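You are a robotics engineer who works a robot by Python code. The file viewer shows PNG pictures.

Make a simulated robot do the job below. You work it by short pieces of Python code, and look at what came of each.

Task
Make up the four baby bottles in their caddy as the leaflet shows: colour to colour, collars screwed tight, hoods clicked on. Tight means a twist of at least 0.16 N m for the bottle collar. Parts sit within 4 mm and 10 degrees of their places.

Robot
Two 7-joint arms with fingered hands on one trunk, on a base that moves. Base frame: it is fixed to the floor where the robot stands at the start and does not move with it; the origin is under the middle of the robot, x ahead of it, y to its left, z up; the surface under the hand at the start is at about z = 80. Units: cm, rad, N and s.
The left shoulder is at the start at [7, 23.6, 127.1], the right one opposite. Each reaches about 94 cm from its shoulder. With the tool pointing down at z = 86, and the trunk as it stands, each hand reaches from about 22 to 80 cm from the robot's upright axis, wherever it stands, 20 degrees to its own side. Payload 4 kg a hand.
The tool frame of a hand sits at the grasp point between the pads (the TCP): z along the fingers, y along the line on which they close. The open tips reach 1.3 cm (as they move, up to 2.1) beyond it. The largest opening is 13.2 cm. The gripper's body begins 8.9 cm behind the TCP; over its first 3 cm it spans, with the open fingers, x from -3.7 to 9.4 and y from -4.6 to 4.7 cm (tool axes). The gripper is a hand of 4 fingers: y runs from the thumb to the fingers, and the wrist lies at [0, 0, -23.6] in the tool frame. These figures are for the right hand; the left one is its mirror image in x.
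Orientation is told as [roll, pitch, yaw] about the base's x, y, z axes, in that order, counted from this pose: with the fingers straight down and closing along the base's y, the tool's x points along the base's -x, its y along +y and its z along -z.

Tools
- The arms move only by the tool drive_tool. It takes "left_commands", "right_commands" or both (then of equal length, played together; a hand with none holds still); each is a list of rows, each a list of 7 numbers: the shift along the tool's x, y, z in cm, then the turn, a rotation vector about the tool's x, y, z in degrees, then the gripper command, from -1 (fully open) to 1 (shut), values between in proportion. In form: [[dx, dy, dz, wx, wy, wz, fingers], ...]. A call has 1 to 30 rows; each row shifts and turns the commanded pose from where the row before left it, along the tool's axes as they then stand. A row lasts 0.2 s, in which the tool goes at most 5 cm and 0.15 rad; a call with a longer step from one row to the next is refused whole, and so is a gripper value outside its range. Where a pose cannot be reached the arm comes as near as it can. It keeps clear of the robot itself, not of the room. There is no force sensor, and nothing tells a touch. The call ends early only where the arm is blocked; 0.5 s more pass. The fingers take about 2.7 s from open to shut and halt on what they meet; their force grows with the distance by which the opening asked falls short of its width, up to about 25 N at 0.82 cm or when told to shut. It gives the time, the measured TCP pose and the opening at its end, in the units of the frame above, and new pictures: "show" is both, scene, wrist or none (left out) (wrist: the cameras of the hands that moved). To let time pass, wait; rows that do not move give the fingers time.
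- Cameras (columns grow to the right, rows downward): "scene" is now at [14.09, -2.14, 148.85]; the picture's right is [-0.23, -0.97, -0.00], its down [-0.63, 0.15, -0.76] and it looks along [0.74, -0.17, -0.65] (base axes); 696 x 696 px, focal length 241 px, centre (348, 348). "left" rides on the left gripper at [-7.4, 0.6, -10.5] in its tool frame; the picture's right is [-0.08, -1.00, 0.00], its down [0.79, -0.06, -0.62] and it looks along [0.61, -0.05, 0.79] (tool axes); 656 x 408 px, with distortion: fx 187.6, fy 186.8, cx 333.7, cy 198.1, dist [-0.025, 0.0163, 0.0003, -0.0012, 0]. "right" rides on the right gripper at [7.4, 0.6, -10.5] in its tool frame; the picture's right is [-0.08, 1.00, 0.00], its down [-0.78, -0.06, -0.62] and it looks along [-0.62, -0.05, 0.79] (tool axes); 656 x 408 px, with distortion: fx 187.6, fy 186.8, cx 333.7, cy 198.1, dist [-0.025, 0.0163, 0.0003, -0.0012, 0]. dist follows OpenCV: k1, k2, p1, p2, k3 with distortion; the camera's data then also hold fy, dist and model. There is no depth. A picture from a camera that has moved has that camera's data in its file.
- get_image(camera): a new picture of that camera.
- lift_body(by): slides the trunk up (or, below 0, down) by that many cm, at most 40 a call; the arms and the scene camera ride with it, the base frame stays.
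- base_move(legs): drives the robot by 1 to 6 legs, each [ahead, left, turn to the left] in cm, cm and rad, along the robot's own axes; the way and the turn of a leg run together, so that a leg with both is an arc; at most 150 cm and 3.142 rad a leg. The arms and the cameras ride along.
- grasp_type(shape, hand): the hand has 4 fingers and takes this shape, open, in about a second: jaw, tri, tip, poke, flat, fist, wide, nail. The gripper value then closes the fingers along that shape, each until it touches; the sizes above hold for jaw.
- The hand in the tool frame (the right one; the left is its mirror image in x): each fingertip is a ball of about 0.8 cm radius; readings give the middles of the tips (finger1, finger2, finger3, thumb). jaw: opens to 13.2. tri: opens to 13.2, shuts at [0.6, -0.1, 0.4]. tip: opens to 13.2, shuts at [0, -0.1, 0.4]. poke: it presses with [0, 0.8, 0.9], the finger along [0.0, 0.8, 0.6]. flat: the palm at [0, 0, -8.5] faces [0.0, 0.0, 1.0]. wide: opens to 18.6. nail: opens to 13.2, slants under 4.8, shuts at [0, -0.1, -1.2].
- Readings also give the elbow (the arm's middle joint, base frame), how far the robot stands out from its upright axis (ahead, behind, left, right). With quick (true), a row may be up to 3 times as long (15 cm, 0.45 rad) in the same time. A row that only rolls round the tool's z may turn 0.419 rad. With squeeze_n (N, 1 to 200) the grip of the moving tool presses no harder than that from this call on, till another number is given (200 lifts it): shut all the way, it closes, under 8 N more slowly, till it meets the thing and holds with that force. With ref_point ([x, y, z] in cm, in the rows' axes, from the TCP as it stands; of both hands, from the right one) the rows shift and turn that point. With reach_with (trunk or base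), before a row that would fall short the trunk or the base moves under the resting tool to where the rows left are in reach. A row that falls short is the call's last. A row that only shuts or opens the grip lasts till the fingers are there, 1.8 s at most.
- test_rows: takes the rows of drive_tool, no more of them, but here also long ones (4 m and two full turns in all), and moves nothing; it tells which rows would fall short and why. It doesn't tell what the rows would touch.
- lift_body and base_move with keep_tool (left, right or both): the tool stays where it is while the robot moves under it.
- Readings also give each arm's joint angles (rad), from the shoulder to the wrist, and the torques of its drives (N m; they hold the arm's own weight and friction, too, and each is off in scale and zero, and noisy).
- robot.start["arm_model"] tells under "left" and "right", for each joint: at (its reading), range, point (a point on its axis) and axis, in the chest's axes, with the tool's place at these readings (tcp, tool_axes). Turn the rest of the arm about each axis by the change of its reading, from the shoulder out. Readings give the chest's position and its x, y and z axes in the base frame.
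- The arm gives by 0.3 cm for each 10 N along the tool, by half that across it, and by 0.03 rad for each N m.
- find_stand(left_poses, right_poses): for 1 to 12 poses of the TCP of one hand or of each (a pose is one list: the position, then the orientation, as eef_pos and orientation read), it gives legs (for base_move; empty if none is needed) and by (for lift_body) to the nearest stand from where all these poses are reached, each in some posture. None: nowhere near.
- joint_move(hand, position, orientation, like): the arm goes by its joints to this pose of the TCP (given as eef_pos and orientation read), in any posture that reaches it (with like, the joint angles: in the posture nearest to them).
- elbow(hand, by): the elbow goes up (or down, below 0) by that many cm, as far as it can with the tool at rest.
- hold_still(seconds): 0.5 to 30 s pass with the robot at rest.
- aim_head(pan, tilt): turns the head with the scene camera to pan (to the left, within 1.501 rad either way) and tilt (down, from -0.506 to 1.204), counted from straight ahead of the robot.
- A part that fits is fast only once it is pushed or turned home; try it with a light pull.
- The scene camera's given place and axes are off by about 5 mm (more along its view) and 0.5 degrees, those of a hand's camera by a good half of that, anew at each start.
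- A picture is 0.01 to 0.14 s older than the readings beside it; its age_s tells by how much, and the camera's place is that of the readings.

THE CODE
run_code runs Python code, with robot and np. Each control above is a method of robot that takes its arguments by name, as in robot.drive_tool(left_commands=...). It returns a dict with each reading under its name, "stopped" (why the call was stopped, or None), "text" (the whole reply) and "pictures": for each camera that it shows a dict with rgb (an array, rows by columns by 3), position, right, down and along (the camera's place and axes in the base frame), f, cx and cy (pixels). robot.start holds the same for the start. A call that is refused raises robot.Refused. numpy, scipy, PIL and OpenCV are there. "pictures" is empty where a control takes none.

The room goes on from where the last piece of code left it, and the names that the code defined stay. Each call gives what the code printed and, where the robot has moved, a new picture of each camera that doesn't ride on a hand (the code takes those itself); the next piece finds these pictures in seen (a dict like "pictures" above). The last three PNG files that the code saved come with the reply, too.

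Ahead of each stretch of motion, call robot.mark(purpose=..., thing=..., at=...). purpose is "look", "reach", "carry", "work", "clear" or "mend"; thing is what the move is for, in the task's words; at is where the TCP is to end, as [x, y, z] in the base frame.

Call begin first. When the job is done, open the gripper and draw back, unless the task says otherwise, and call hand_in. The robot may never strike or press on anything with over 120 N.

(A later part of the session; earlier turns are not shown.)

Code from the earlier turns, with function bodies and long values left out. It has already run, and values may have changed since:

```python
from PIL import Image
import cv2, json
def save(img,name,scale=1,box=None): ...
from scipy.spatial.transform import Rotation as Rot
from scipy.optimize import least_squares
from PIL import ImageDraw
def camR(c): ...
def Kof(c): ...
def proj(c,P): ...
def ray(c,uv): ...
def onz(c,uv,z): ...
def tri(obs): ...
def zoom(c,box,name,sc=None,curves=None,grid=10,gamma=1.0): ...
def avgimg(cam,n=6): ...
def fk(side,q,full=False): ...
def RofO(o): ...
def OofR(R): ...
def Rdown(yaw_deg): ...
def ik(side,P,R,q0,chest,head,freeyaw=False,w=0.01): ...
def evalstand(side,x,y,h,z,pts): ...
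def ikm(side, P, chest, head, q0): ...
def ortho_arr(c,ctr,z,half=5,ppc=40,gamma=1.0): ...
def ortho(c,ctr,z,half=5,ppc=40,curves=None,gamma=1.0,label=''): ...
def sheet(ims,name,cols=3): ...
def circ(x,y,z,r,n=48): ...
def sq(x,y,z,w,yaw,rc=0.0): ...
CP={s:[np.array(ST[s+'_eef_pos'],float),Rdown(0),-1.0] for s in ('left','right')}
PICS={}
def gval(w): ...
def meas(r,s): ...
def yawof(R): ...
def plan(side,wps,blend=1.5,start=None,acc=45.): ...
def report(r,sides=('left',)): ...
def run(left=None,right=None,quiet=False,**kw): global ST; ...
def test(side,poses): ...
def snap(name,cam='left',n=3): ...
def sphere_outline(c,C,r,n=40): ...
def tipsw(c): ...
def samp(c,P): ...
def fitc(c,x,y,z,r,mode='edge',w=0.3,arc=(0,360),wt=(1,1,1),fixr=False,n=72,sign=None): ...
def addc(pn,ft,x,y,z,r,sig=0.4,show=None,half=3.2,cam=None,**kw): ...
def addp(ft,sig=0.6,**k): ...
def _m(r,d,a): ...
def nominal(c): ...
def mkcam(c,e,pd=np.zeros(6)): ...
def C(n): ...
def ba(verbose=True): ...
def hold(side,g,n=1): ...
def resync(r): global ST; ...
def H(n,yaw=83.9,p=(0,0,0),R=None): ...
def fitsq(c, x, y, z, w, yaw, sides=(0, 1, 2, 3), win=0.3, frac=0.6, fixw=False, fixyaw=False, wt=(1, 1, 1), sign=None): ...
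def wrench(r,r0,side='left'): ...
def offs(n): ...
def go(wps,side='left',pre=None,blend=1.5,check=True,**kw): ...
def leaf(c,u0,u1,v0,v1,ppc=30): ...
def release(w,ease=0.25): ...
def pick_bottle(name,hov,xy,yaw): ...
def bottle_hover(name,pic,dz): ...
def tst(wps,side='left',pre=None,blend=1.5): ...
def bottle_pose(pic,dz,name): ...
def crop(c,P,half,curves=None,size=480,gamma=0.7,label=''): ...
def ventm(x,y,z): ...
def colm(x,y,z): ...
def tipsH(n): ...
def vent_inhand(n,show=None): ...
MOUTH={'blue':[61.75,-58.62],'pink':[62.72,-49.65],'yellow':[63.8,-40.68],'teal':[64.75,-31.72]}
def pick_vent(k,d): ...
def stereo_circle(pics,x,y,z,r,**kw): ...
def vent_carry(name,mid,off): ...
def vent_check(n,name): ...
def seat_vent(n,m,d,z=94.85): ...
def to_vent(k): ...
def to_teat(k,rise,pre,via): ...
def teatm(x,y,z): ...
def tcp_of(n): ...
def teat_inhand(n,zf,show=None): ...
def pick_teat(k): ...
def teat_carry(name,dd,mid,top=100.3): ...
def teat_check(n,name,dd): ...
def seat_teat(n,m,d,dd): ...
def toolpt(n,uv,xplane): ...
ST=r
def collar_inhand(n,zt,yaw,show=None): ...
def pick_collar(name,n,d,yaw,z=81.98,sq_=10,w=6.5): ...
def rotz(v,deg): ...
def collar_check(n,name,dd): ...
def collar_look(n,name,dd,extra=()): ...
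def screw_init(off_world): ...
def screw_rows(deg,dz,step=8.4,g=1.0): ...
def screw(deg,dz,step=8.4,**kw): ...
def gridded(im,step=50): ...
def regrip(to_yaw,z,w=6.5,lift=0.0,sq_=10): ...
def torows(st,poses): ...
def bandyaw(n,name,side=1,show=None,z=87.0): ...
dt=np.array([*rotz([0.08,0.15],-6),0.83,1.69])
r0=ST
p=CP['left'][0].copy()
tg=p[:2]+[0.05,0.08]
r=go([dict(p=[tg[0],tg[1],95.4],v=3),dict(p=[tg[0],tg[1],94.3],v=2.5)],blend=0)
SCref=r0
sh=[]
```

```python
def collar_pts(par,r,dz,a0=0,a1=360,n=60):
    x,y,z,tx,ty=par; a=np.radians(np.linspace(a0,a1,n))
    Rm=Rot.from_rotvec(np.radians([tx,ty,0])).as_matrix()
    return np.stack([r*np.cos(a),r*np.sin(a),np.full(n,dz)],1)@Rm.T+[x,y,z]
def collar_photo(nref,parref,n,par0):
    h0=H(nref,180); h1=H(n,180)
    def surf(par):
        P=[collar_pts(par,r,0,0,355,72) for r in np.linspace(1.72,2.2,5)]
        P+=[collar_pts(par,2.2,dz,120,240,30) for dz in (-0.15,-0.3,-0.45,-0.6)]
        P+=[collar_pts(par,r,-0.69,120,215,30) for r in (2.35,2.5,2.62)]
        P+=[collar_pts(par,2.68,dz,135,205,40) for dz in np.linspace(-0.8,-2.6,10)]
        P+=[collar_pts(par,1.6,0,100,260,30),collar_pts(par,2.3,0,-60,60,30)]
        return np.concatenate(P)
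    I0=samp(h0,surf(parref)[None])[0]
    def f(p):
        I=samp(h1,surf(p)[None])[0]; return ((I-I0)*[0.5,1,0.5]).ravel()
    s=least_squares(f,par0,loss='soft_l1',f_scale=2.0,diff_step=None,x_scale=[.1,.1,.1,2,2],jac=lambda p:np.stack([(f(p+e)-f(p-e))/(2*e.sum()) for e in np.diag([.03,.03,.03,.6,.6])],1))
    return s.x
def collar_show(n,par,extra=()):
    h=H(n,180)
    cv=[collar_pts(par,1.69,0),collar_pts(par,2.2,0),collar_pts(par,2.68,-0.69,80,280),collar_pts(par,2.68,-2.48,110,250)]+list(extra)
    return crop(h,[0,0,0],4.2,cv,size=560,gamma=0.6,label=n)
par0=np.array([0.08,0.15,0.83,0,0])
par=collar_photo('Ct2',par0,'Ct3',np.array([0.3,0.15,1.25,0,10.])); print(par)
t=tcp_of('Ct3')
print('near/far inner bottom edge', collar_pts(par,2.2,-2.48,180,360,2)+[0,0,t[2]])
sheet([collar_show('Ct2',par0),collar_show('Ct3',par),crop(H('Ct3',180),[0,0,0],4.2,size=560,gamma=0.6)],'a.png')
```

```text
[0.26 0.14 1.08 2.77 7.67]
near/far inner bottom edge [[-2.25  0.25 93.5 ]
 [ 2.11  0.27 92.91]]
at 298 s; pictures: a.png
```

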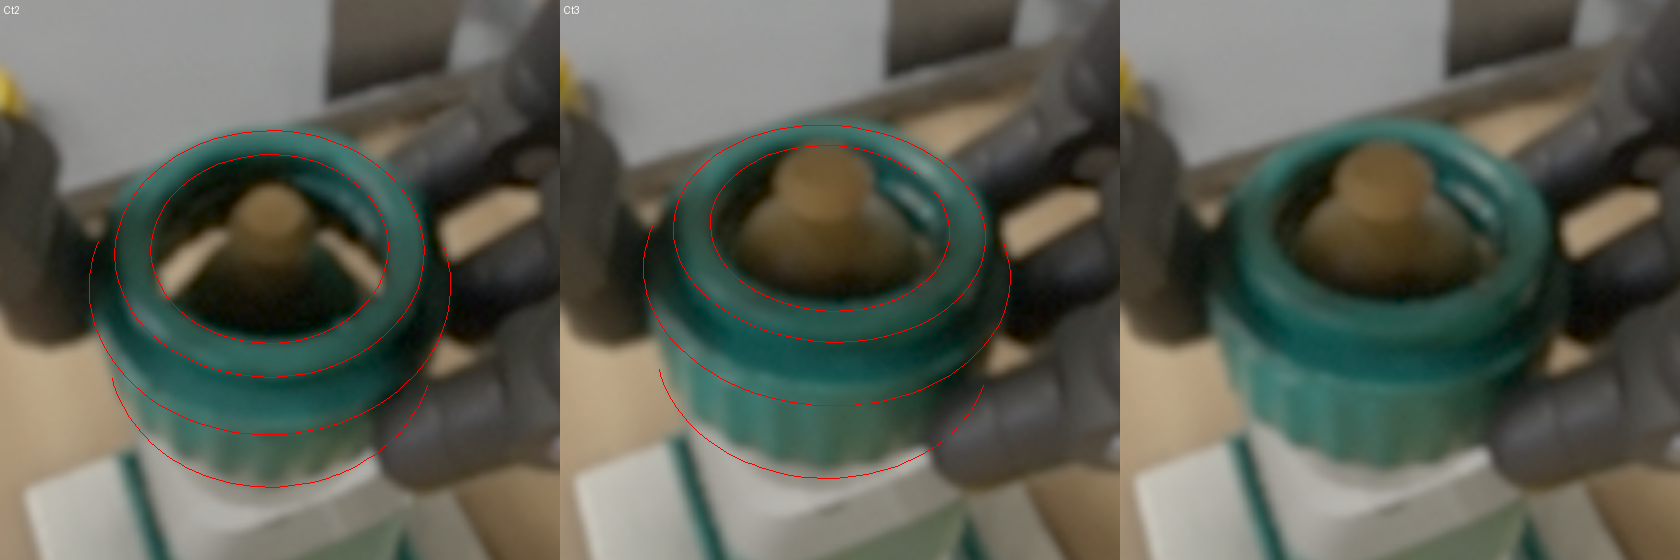

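```python
sh=[]
for n,name,yw,n3,dz in [('Cp1','pink',228,'Cp3',0.67),('Ct1','teal',240,'Ct3',0.83)]:
    c=C(n); f,e=fitc(c,*MOUTH[name],93.75,2.02,sign=(0,0,-1),arc=(yw-55,yw+55),fixr=True,w=0.45,n=40)
    t3=tcp_of(n3); cc=t3[:2]+rotz([0.08,0.15],yw-180)
    print(name,'flange',f,'collar at contact',cc,'collar-flange in hand axes (x away from cam)',rotz(cc-f[:2],180-yw))
    sh.append(crop(c,[f[0],f[1],93],3.5,[circ(*f),circ(f[0],f[1],93.4,2.02),circ(f[0],f[1],91.2,2.02)],size=560,gamma=0.6,label=n))
    sh.append(crop(c,[f[0],f[1],93],3.5,size=560,gamma=0.6,label=n))
sheet(sh,'a.png',2)
for n in ['Ct1','Ct2','Ct3','Cp1','Cp2','Cp3']: print(n,PICS[n]['tp'],tcp_of(n),OofR(PICS[n]['tR']))
```

```text
pink flange [ 62.82 -49.51  93.75   2.02] collar at contact [ 62.7  -49.55] collar-flange in hand axes (x away from cam) [-0.11  0.07]
teal flange [ 64.83 -32.04  93.75   2.02] collar at contact [ 64.94 -31.89] collar-flange in hand axes (x away from cam) [ 0.18 -0.03]
Ct1 [ 64.82 -32.12  99.27] [ 64.74 -32.12  99.25] [ 0.   -0.01 -2.1 ]
Ct2 [ 65.06 -32.01  95.79] [ 64.95 -32.11  95.85] [ 0.   -0.01 -2.1 ]
Ct3 [ 65.12 -32.04  94.57] [ 65.03 -32.04  94.58] [ 0.   -0.01 -2.1 ]
Cp1 [ 62.86 -49.54  99.41] [ 62.74 -49.66  99.41] [-0.  -0.  -2.3]
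Cp2 [ 63.06 -49.71  96.14] [ 62.99 -49.75  96.09] [-0.  -0.  -2.3]
Cp3 [ 62.84 -49.65  94.59] [ 62.75 -49.71  94.55] [-0.  -0.  -2.3]
at 298 s; pictures: a.png
```

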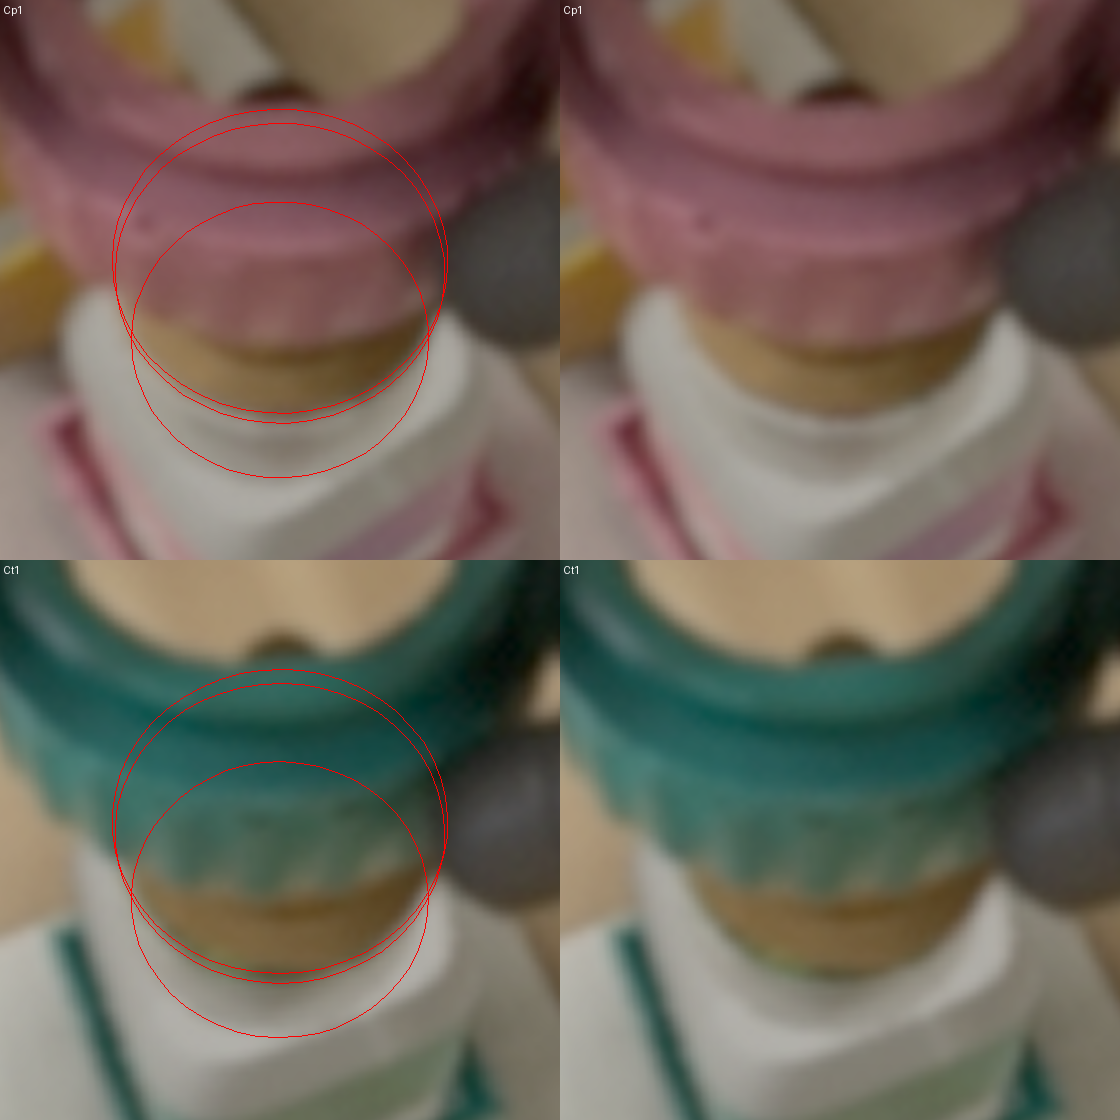

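```python
robot.mark(purpose='mend',thing='teal collar',at=[64.9,-32.3,94.4])
p=CP['left'][0].copy(); u=rotz([0.36,0],240); tg=p[:2]+u
r=go([dict(p=[p[0],p[1],94.82],v=2),dict(p=[tg[0],tg[1],94.82],v=1.5),dict(p=[tg[0],tg[1],94.25],v=1.5)],blend=0)
print(wrench(r,SCref), r['left_fingertips'])
snap('Ct4'); par=collar_photo('Ct2',par0,'Ct4',np.array([0.15,0.15,0.95,0,4.])); print(par)
t=tcp_of('Ct4'); print(t,'near/far inner bottom edge', collar_pts(par,2.2,-2.48,180,360,2)+[0,0,t[2]])
sheet([collar_show('Ct2',par0),collar_show('Ct4',par),crop(H('Ct4',180),[0,0,0],4.2,size=560,gamma=0.6)],'a.png')
```

```text
left t 298.9 pos [ 64.91 -32.12  94.66] yaw -120.1 err [-0.    0.23  0.41] [-0.52  0.24 -0.15] w 4.03 stop None
   q [1.665, 0.646, -2.009, 2.07, -1.189, -0.112, 2.761] tq [15.17, -0.14, 5.61, 0.19, 0.58, -0.18, 0.16] chest z 135.14 elbow [67.37, -5.69, 136.57]
[ -0.14  -2.47 -12.25   0.23   0.08  -0.03] [[-2.3, 2.05, 0.47], [-0.03, 3.04, 0.49], [2.34, 2.23, 0.57], [-0.04, -3.4, 0.32]]
[0.27 0.13 1.07 2.47 6.41]
[ 64.84 -32.21  94.65] near/far inner bottom edge [[-2.19  0.23 93.5 ]
 [ 2.18  0.24 93.01]]
at 299 s; pictures: scene, a.png
```

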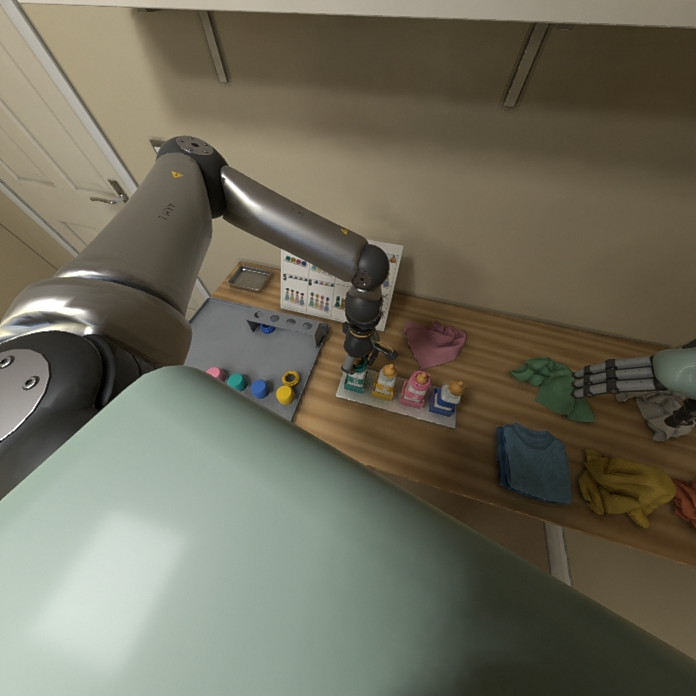

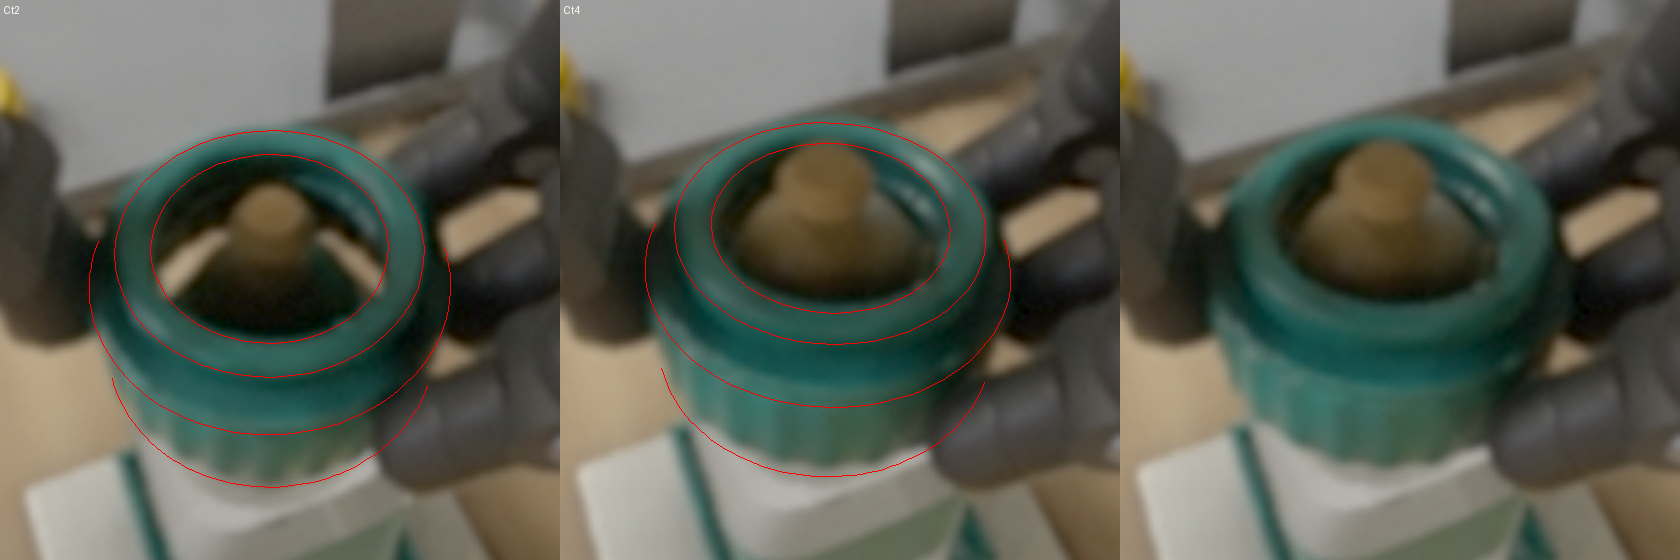

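```python
snap('S20','scene')
sh=[]
for n in ['Ct2','Ct3','Ct4']:
    sh.append(ortho(C(n),(63.8,-33),90.5,4.5,55,gamma=0.6,label=n))
for n in ['Ct2','Ct3','Ct4']:
    sh.append(ortho(C(n),(64.8,-32),97.2,3,82,gamma=0.5,label=n))
sheet(sh,'a.png')
sheet([crop(C('S20'),[64.8,-32,92],8,size=640,gamma=0.6),crop(C('Ct'),[76.96,26.31,82],3.5,size=640,gamma=0.6)],'b.png')
```

```text
at 299 s; pictures: a.png, b.png
```

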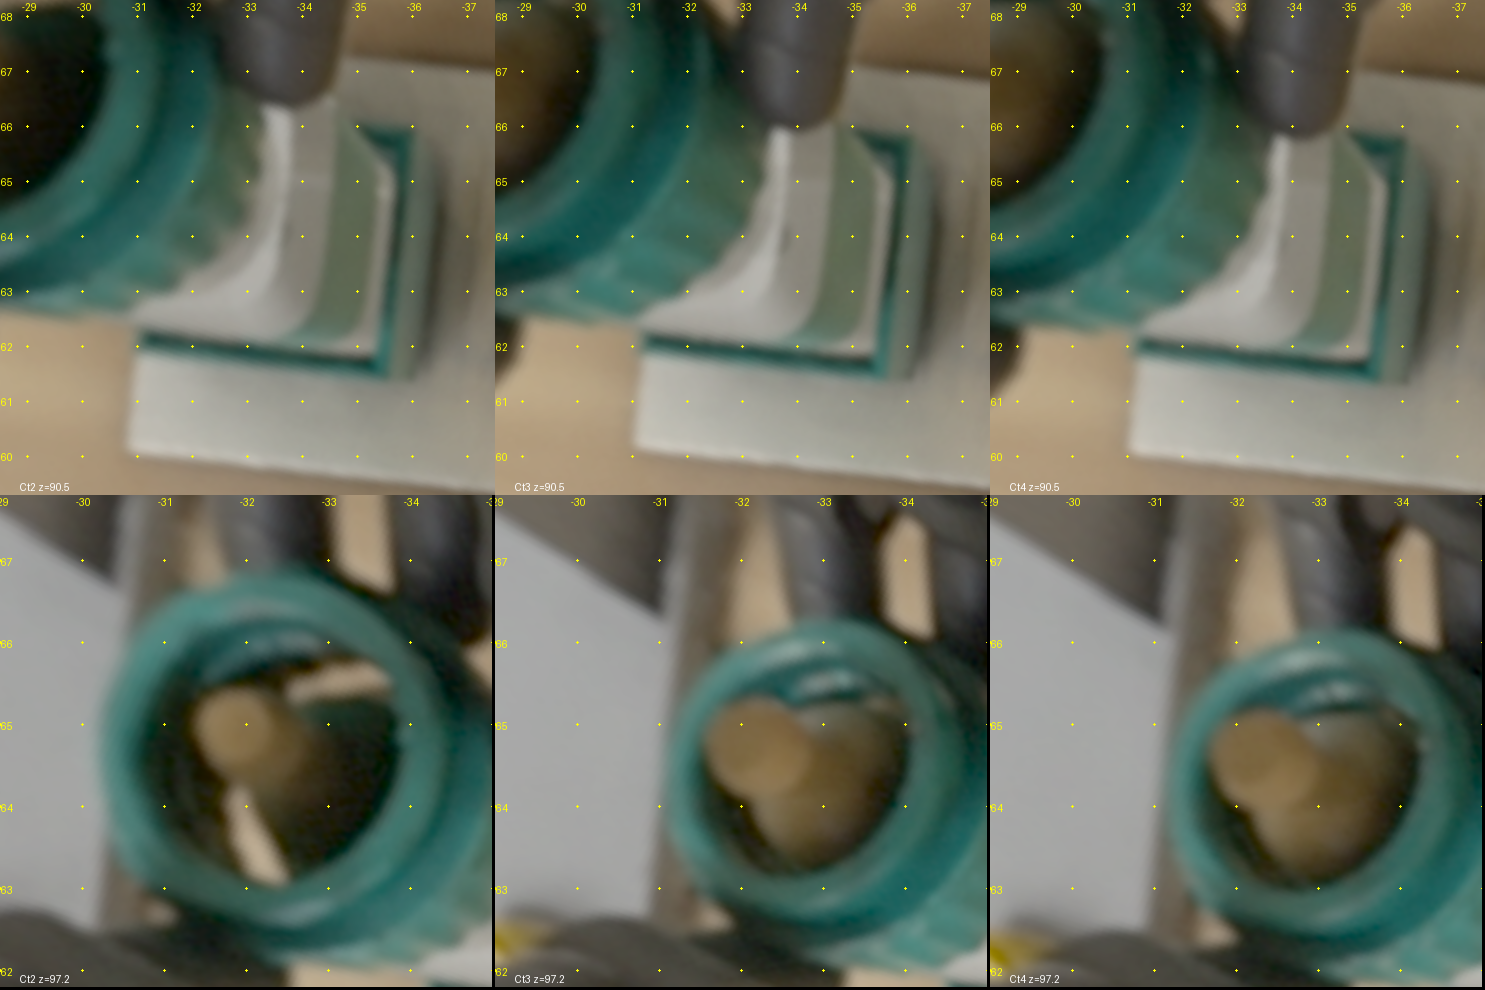

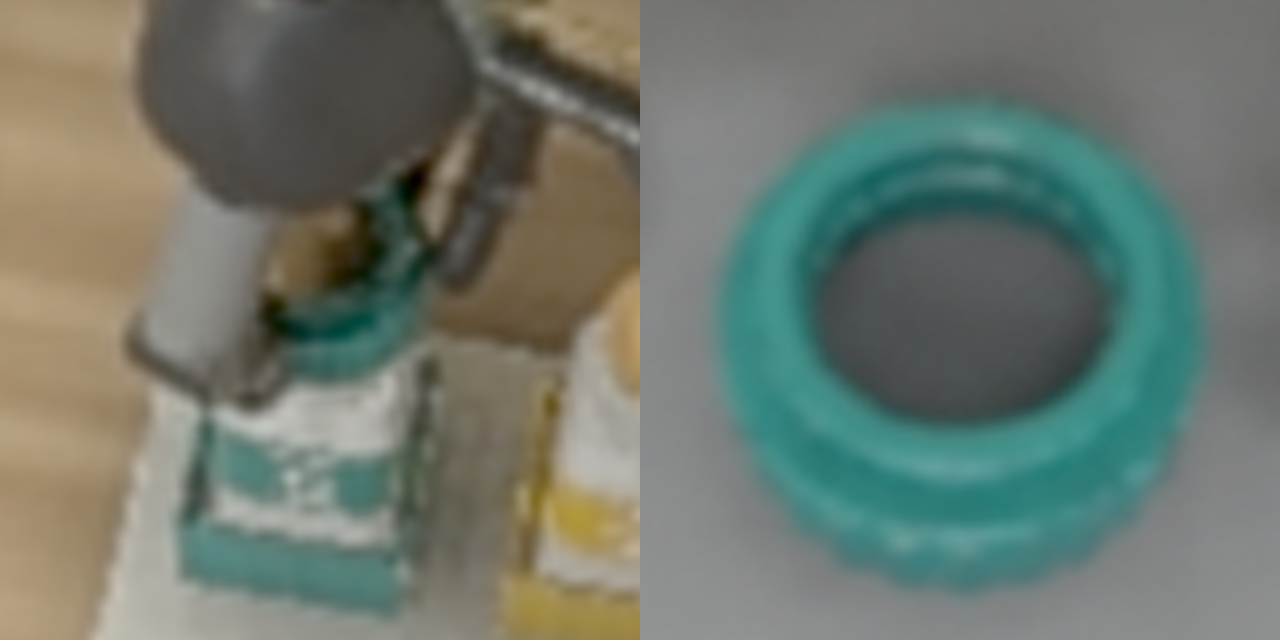

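```python
robot.mark(purpose='mend',thing='teal collar',at=[64.9,-32.2,99.6])
p=CP['left'][0].copy(); tg=p[:2]+rotz([-0.15,0],240)
r=go([dict(p=[p[0],p[1],95.0],v=2.5),dict(p=[tg[0],tg[1],96.2],v=3),dict(p=[tg[0],tg[1],99.8],v=7)],blend=0)
print(r['left_fingertips'])
snap('Ct5'); par=collar_photo('Ct1',par0,'Ct5',np.array([0.25,0.15,1.05,2,7.])); print(par)
c=C('Ct5'); f,e=fitc(c,64.8,-32.04,93.75,2.02,sign=(0,0,-1),arc=(185,295),fixr=True,w=0.45,n=40); print(f,e,tcp_of('Ct5'))
sheet([collar_show('Ct1',par0),collar_show('Ct5',par),crop(c,[f[0],f[1],93],3.5,size=560,gamma=0.6)],'a.png')
```

```text
left t 300.6 pos [ 64.96 -31.95  99.59] yaw -120.2 err [-0.03  0.27 -0.21] [-0.48  0.08 -0.21] w 4.04 stop None
   q [1.791, 0.674, -1.969, 2.149, -1.253, 0.002, 2.819] tq [19.3, -0.2, 8.36, -0.19, -0.01, -0.06, 0.17] chest z 134.59 elbow [66.82, -4.74, 139.7]
[[-2.32, 2.08, 0.62], [-0.03, 3.04, 0.49], [2.34, 2.23, 0.57], [-0.04, -3.4, 0.32]]
[0.21 0.15 0.92 1.46 2.88]
[ 64.72 -31.96  93.75   2.02] 0.010719697666751182 [ 64.91 -31.96  99.66]
at 301 s; pictures: scene, a.png
```

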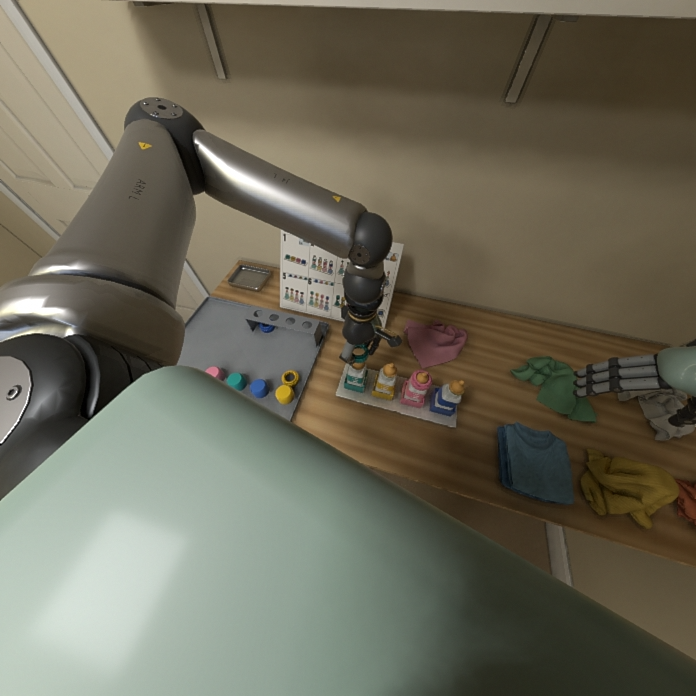

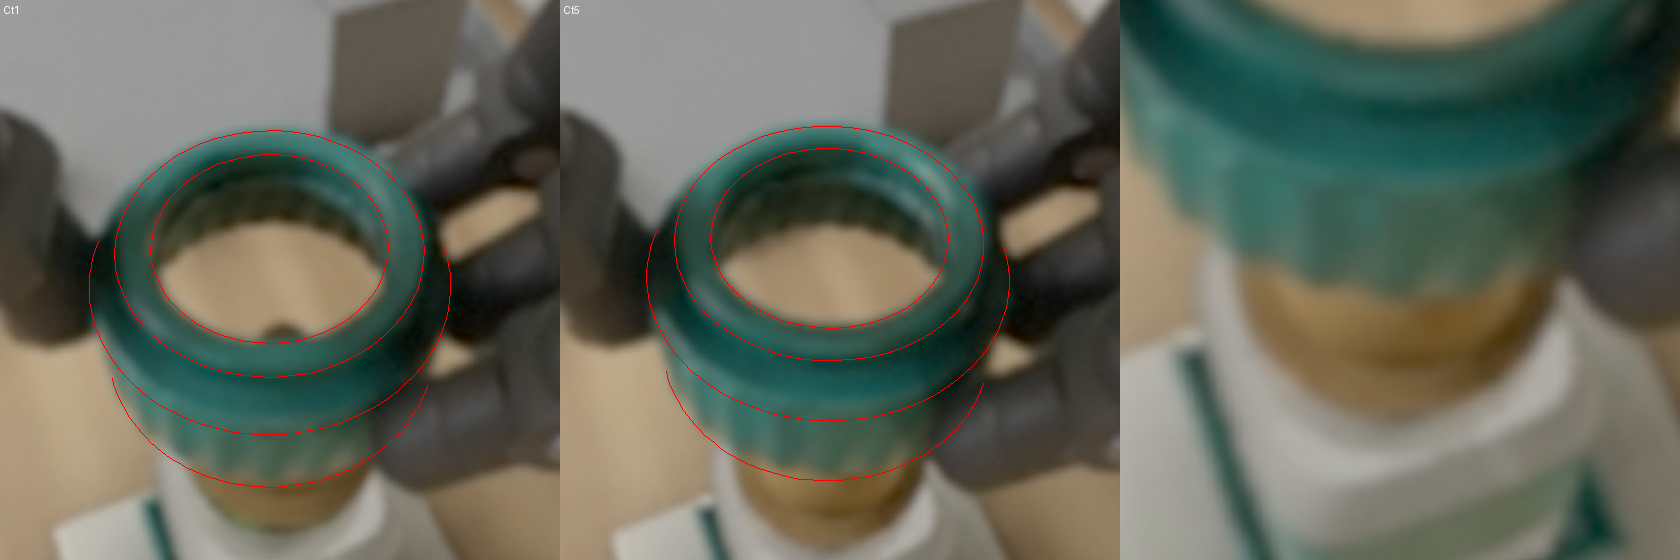

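```python
sh=[]
for n,ff in [('Ct1',(64.83,-32.04)),('Ct5',(64.72,-31.96))]:
    c=C(n)
    sh.append(ortho(c,(64.3,-32.8),93.5,3.2,90,curves=[circ(ff[0],ff[1],93.75,2.02)],gamma=0.8,label=n))
for n in ['Tt','Tt2']:
    c=C(n); sh.append(ortho(c,(64.75,-31.8),93.5,3.2,90,curves=[circ(64.75,-31.8,93.4,2.02)],gamma=0.8,label=n))
sheet(sh,'a.png',2)
sheet([crop(C(k),[61.75,-58.65,93],3.5,[circ(61.75,-58.65,93.4,2.02),circ(61.75,-58.65,92.6,2.2),circ(61.75,-58.65,91.2,2.02)] if i else None,size=600,gamma=0.9) for k in ['R25'] for i in (0,1)],'b.png')
```

```text
at 301 s; pictures: a.png, b.png
```

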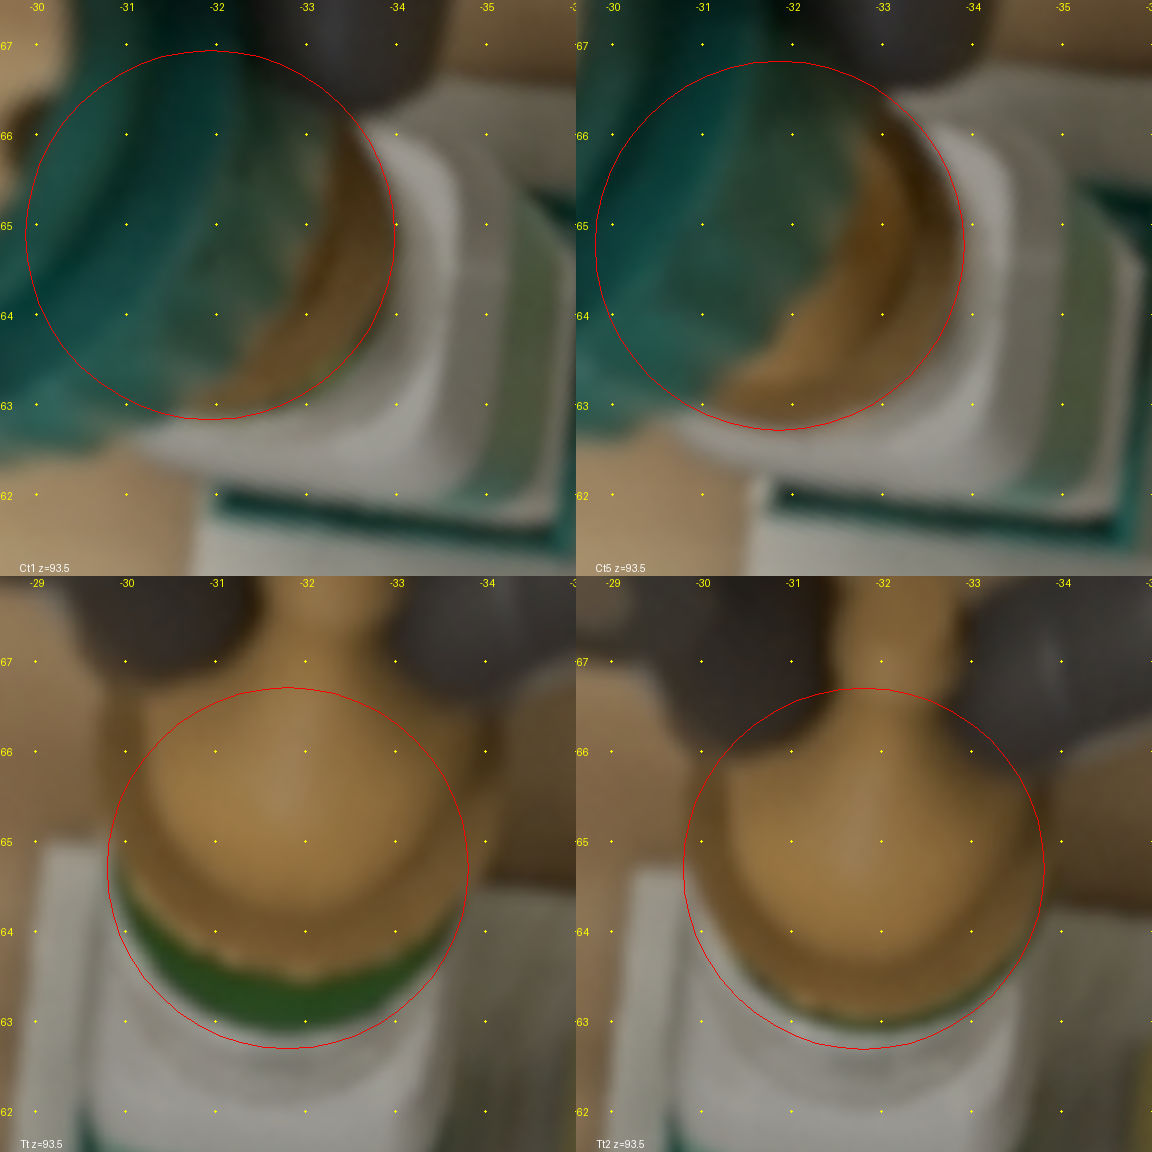

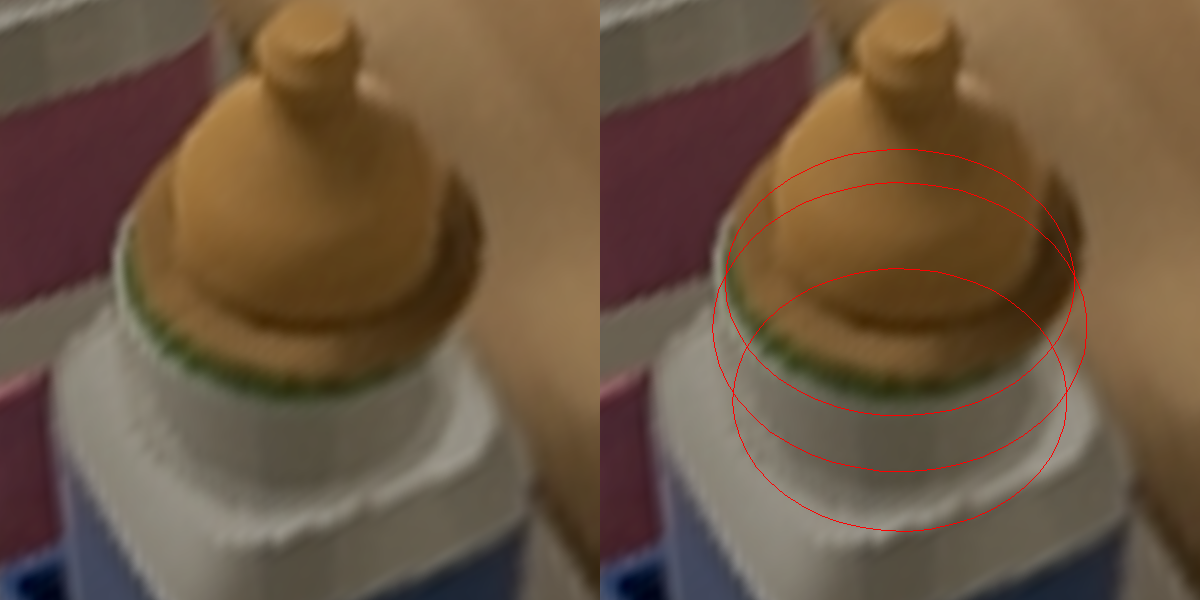

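```python
robot.mark(purpose='carry',thing='teal collar',at=[64.8,-32.2,94.4])
p=CP['left'][0].copy(); tg=p[:2]+[-0.11,-0.20]
r=go([dict(p=[tg[0],tg[1],98.3],v=6),dict(p=[tg[0],tg[1],95.85],v=5)],blend=0.2)
SCref=r
snap('Ct6'); par=collar_photo('Ct2',par0,'Ct6',np.array([0.21,0.15,0.92,1.5,2.9])); t=tcp_of('Ct6'); print(par,t)
bc=collar_pts(par,0,-2.48,0,1,1)[0]; print('bottom centre',t[:2]+rotz(bc[:2],60),t[2]+bc[2])
sh=[]
for n in ['Ct5','Ct6','Ct2']:
    sh.append(ortho(C(n),(63.8,-33),90.8,3.5,70,curves=[sq(64.70,-31.95,90.8,4.7,-6.1)],gamma=0.8,label=n))
for n in ['Ct6','Ct2']:
    sh.append(ortho(C(n),(64.8,-32),97.3,3,82,curves=[circ(64.72,-31.96,97.3,0.5)],gamma=0.5,label=n))
sh.append(ortho(C('Cp2'),(62.8,-49.6),97.3,3,82,curves=[circ(62.82,-49.51,97.3,0.5)],gamma=0.5,label='Cp2'))
sheet(sh,'a.png')
```

```text
left t 301.9 pos [ 64.89 -32.26  95.72] yaw -120.2 err [ 0.01  0.16 -0.13] [-0.19  0.24 -0.21] w 4.04 stop None
   q [1.719, 0.642, -2.021, 2.098, -1.194, -0.077, 2.791] tq [20.2, 1.19, 8.09, 0.57, 0.12, -0.25, 0.13] chest z 134.64 elbow [67.41, -6.22, 137.81]
[0.2  0.14 0.95 1.34 3.86] [ 64.82 -32.32  95.74]
bottom centre [ 64.66 -32.19] 94.2165717159931
at 302 s; pictures: scene, a.png
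```

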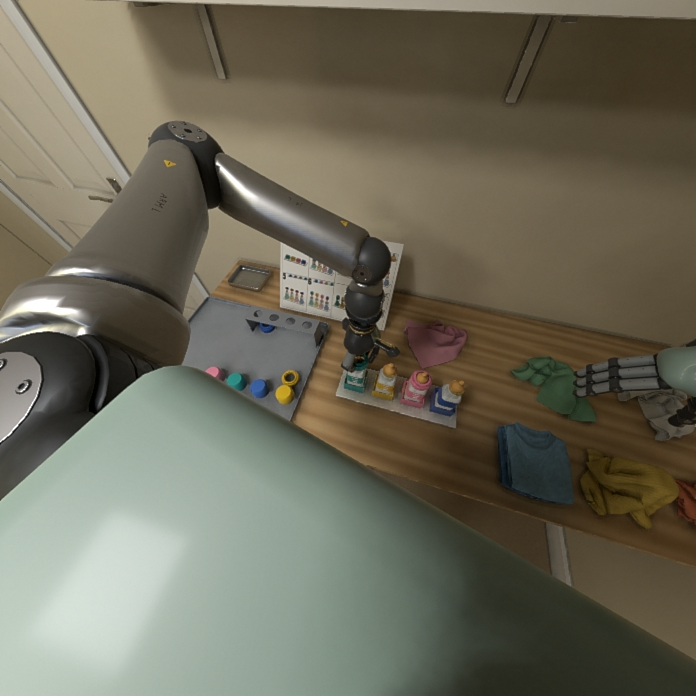

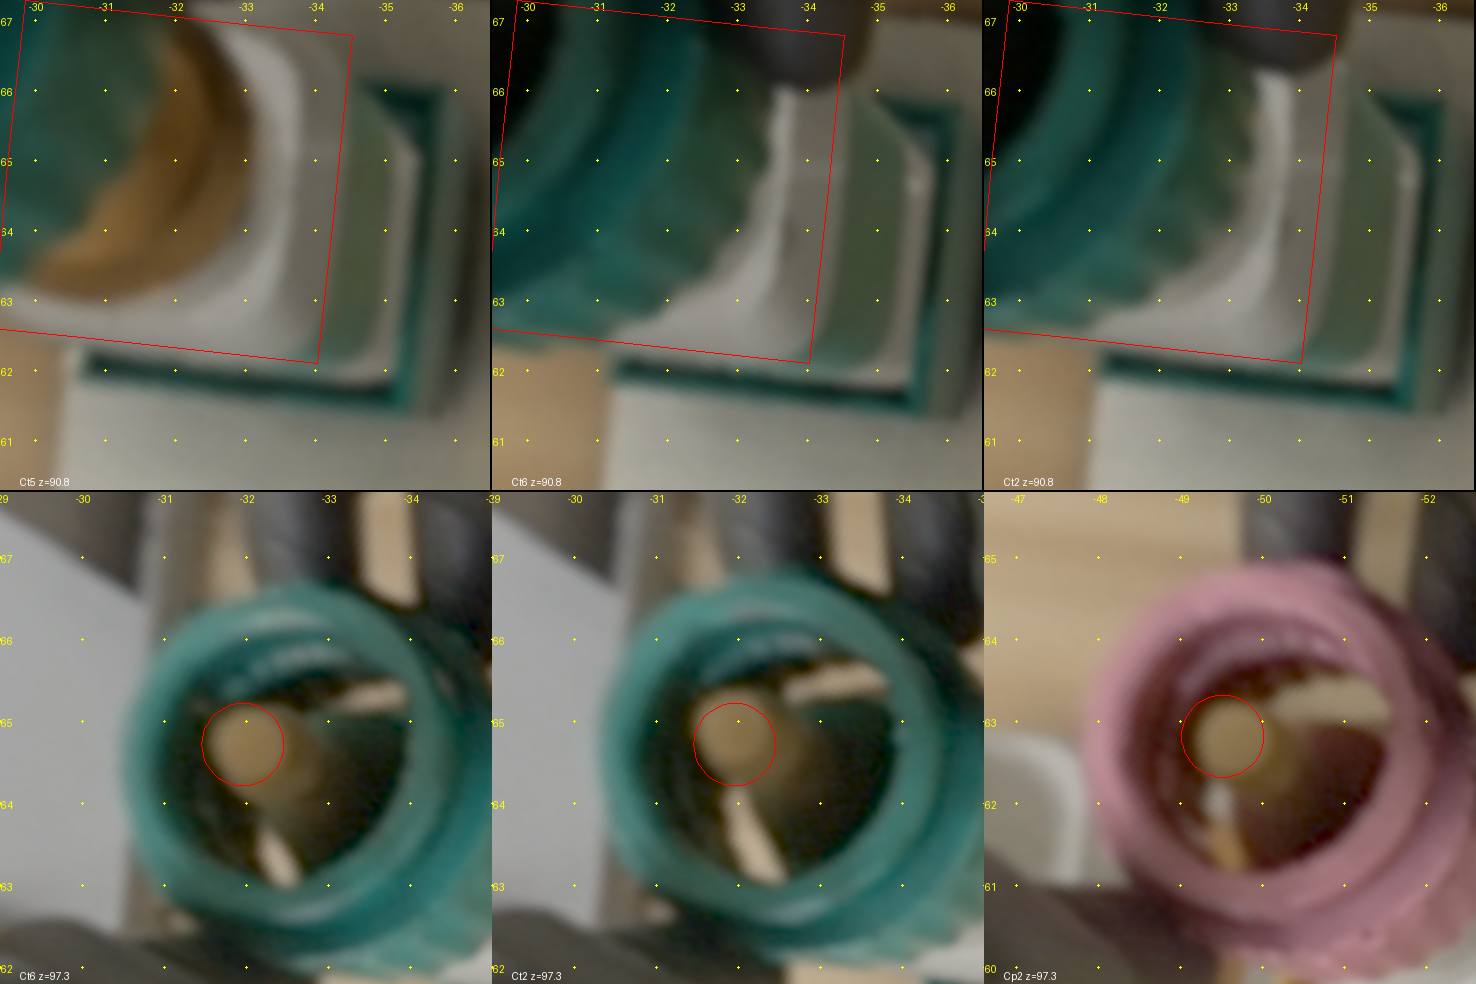

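```python
p=CP['left'][0].copy(); tg=p[:2]+[0.02,0.07]
r=go([dict(p=[tg[0],tg[1],95.5],v=2),dict(p=[tg[0],tg[1],94.7],v=1.5)],blend=0)
w=wrench(r,SCref); print(w)
snap('Ct7'); par=collar_photo('Ct2',par0,'Ct7',np.array([0.21,0.15,0.92,1.5,2.9])); t=tcp_of('Ct7'); print(par,t)
bc=collar_pts(par,0,-2.48,0,1,1)[0]; print('bottom centre',t[:2]+rotz(bc[:2],60),t[2]+bc[2])
sheet([collar_show('Ct6',np.array([0.2,0.14,0.95,1.34,3.86])),collar_show('Ct7',par)],'a.png')
```

```text
left t 303.1 pos [ 64.94 -32.21  94.7 ] yaw -120.2 err [0.04 0.14 0.  ] [-0.26 -0.11 -0.21] w 4.06 stop None
   q [1.698, 0.637, -2.026, 2.084, -1.183, -0.098, 2.784] tq [16.83, 0.39, 5.91, -0.3, 0.07, -0.32, 0.18] chest z 134.61 elbow [67.49, -5.98, 137.23]
[ 1.27 -1.57 -9.67  0.47  0.18  0.05]
[-0.05  0.16  1.07  0.67 -8.6 ] [ 64.85 -32.31  94.76]
bottom centre [ 64.84 -31.94] 93.36912834073463
at 303 s; pictures: scene, a.png
```

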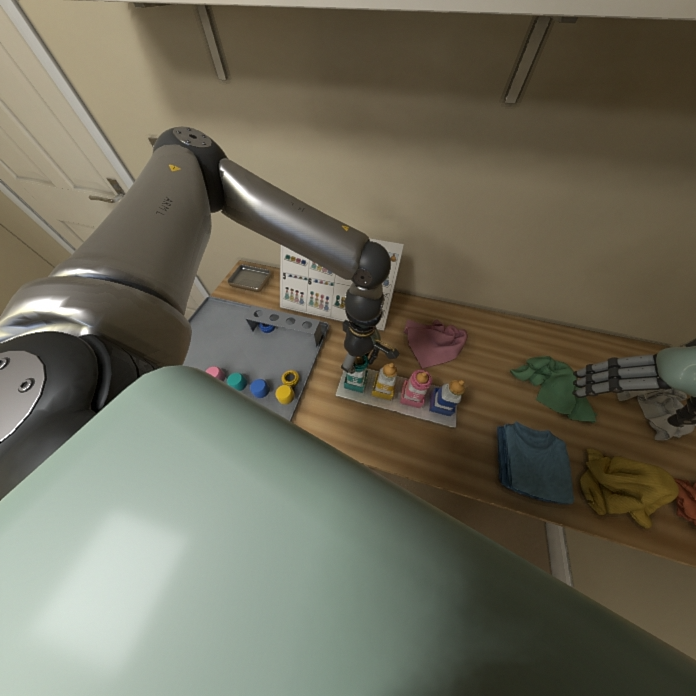

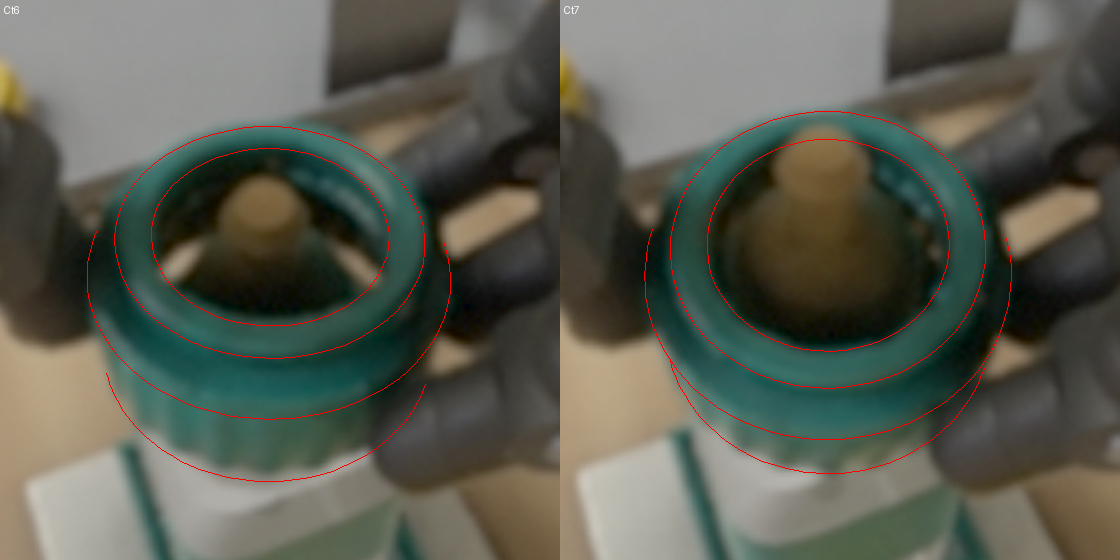

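```python
sh=[]
for n in ['Ct6','Ct7','Ct3']:
    sh.append(ortho(C(n),(63.8,-33),90.8,3.5,70,curves=[sq(64.70,-31.95,90.8,4.7,-6.1)],gamma=0.8,label=n))
for n in ['Ct6','Ct7','Ct3']:
    sh.append(ortho(C(n),(64.6,-32.4),97.3,2.5,98,curves=[circ(64.70,-32.04,97.3,0.5),circ(64.70,-32.04,94.6,1.5)],gamma=0.45,label=n))
sheet(sh,'a.png')
sh=[]
for n in ['Ct1','Ct5','Ctu']:
    h=H(n,180); pr=par0 if n!='Ct5' else np.array([0.21,0.15,0.92,1.46,2.88])
    sh.append(crop(h,[0.3,0.1,0.3],2.4,[collar_pts(pr,r_,-2.48,-50,50) for r_ in (2.2,2.68)],size=560,gamma=0.5,label=n))
sheet(sh,'b.png')
```

```text
at 303 s; pictures: a.png, b.png
```

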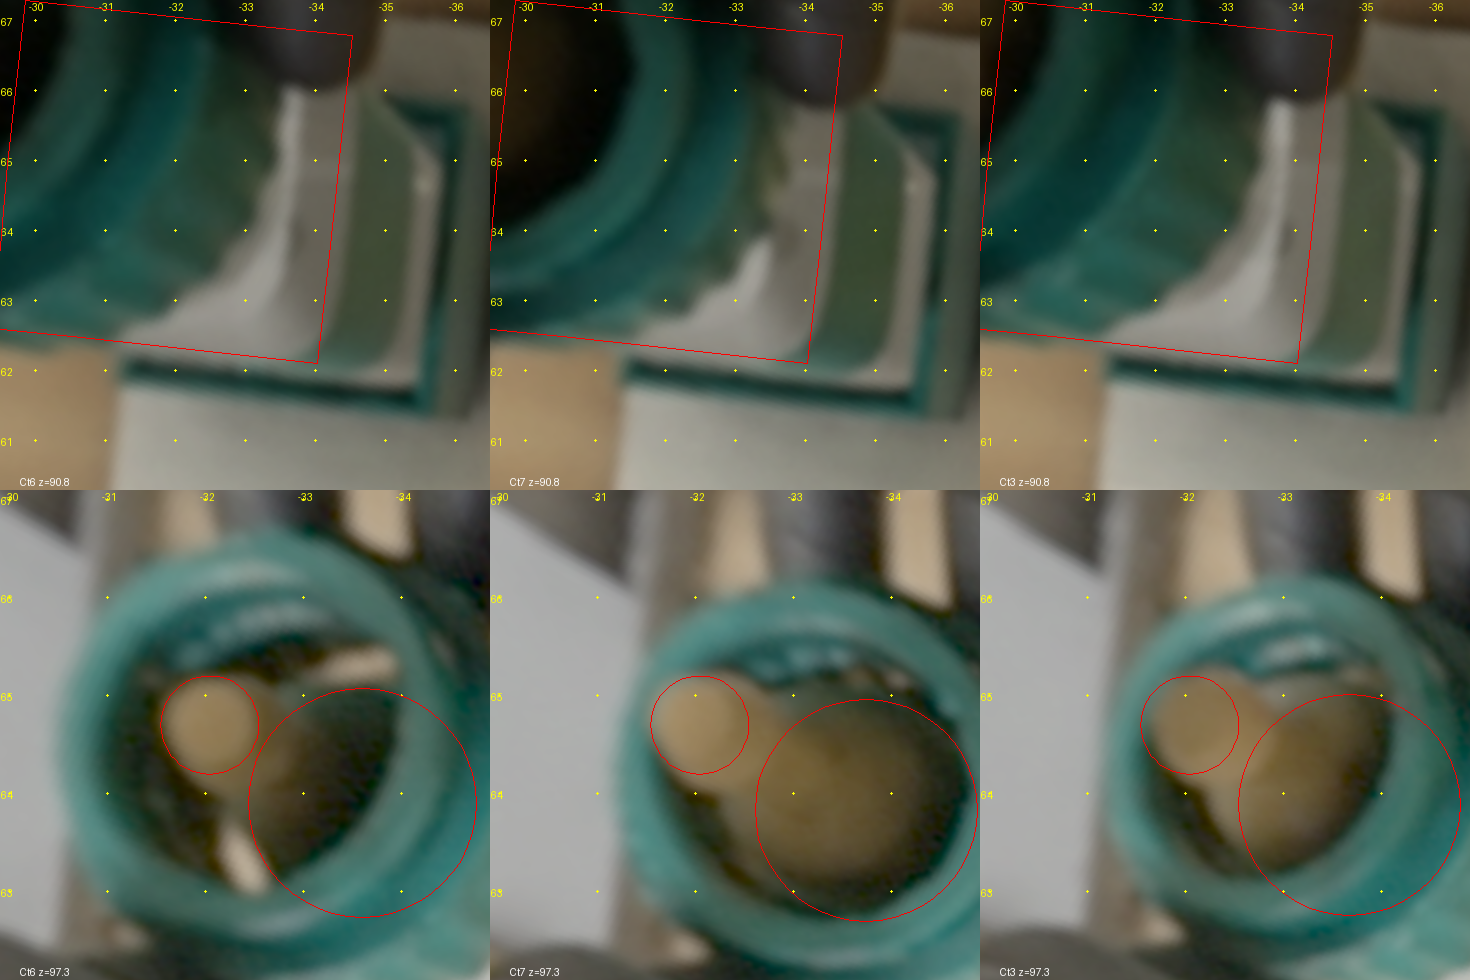

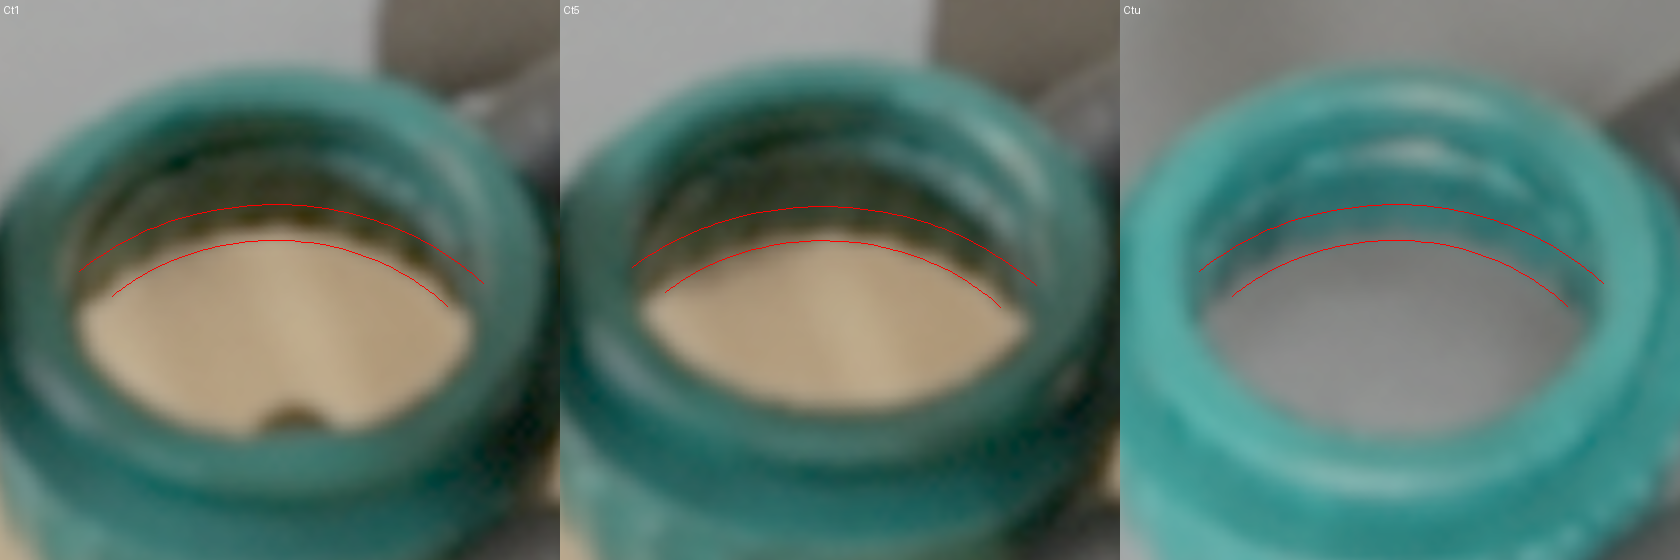

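```python
def faceview(n,ctr,side,zr=(86,94),half=3.2,ppc=60,yaw=-6.1,d=2.35,gamma=0.8):
    c=C(n); a=np.radians(yaw+90*side); nv=np.array([np.cos(a),np.sin(a)]); tv=np.array([-nv[1],nv[0]])
    u=np.arange(-half,half,1/ppc); z=np.arange(zr[1],zr[0],-1/ppc)
    P2=np.array(ctr)+nv*d+u[None,:,None]*tv+0*z[:,None,None]
    P=np.concatenate([P2,np.broadcast_to(z[:,None,None],P2.shape[:2]+(1,))],2)
    uv=proj(c,P.reshape(-1,3)).astype(np.float32); a=(255*(c['rgb']/255.)**gamma).astype(np.uint8)
    im=Image.fromarray(cv2.remap(a,uv[:,0].reshape(P.shape[:2]),uv[:,1].reshape(P.shape[:2]),cv2.INTER_CUBIC)); dr=ImageDraw.Draw(im)
    for zz in range(int(zr[0])+1,int(zr[1])):
        dr.text((2,(zr[1]-zz)*ppc-5),str(zz),fill=(255,255,0))
        for uu in (-2.35,-1,0,1,2.35): p=((uu+half)*ppc,(zr[1]-zz)*ppc); dr.ellipse([p[0]-1.5,p[1]-1.5,p[0]+1.5,p[1]+1.5],fill=(255,0,0))
    dr.text((30,2),n,fill=(255,255,255)); return im
sheet([faceview(n,c_,3,zr=(84,94)) for n,c_ in [('Cp1',(62.70,-49.55)),('Cp2',(62.70,-49.55)),('Cp3',(62.70,-49.55)),('R19',(61.75,-58.65)),('Ct1',(64.70,-32.04)),('Ct2',(64.70,-32.04)),('Ct5',(64.70,-32.04)),('Ct6',(64.70,-32.04))]],'a.png',4)
```

```text
at 303 s; pictures: a.png
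```

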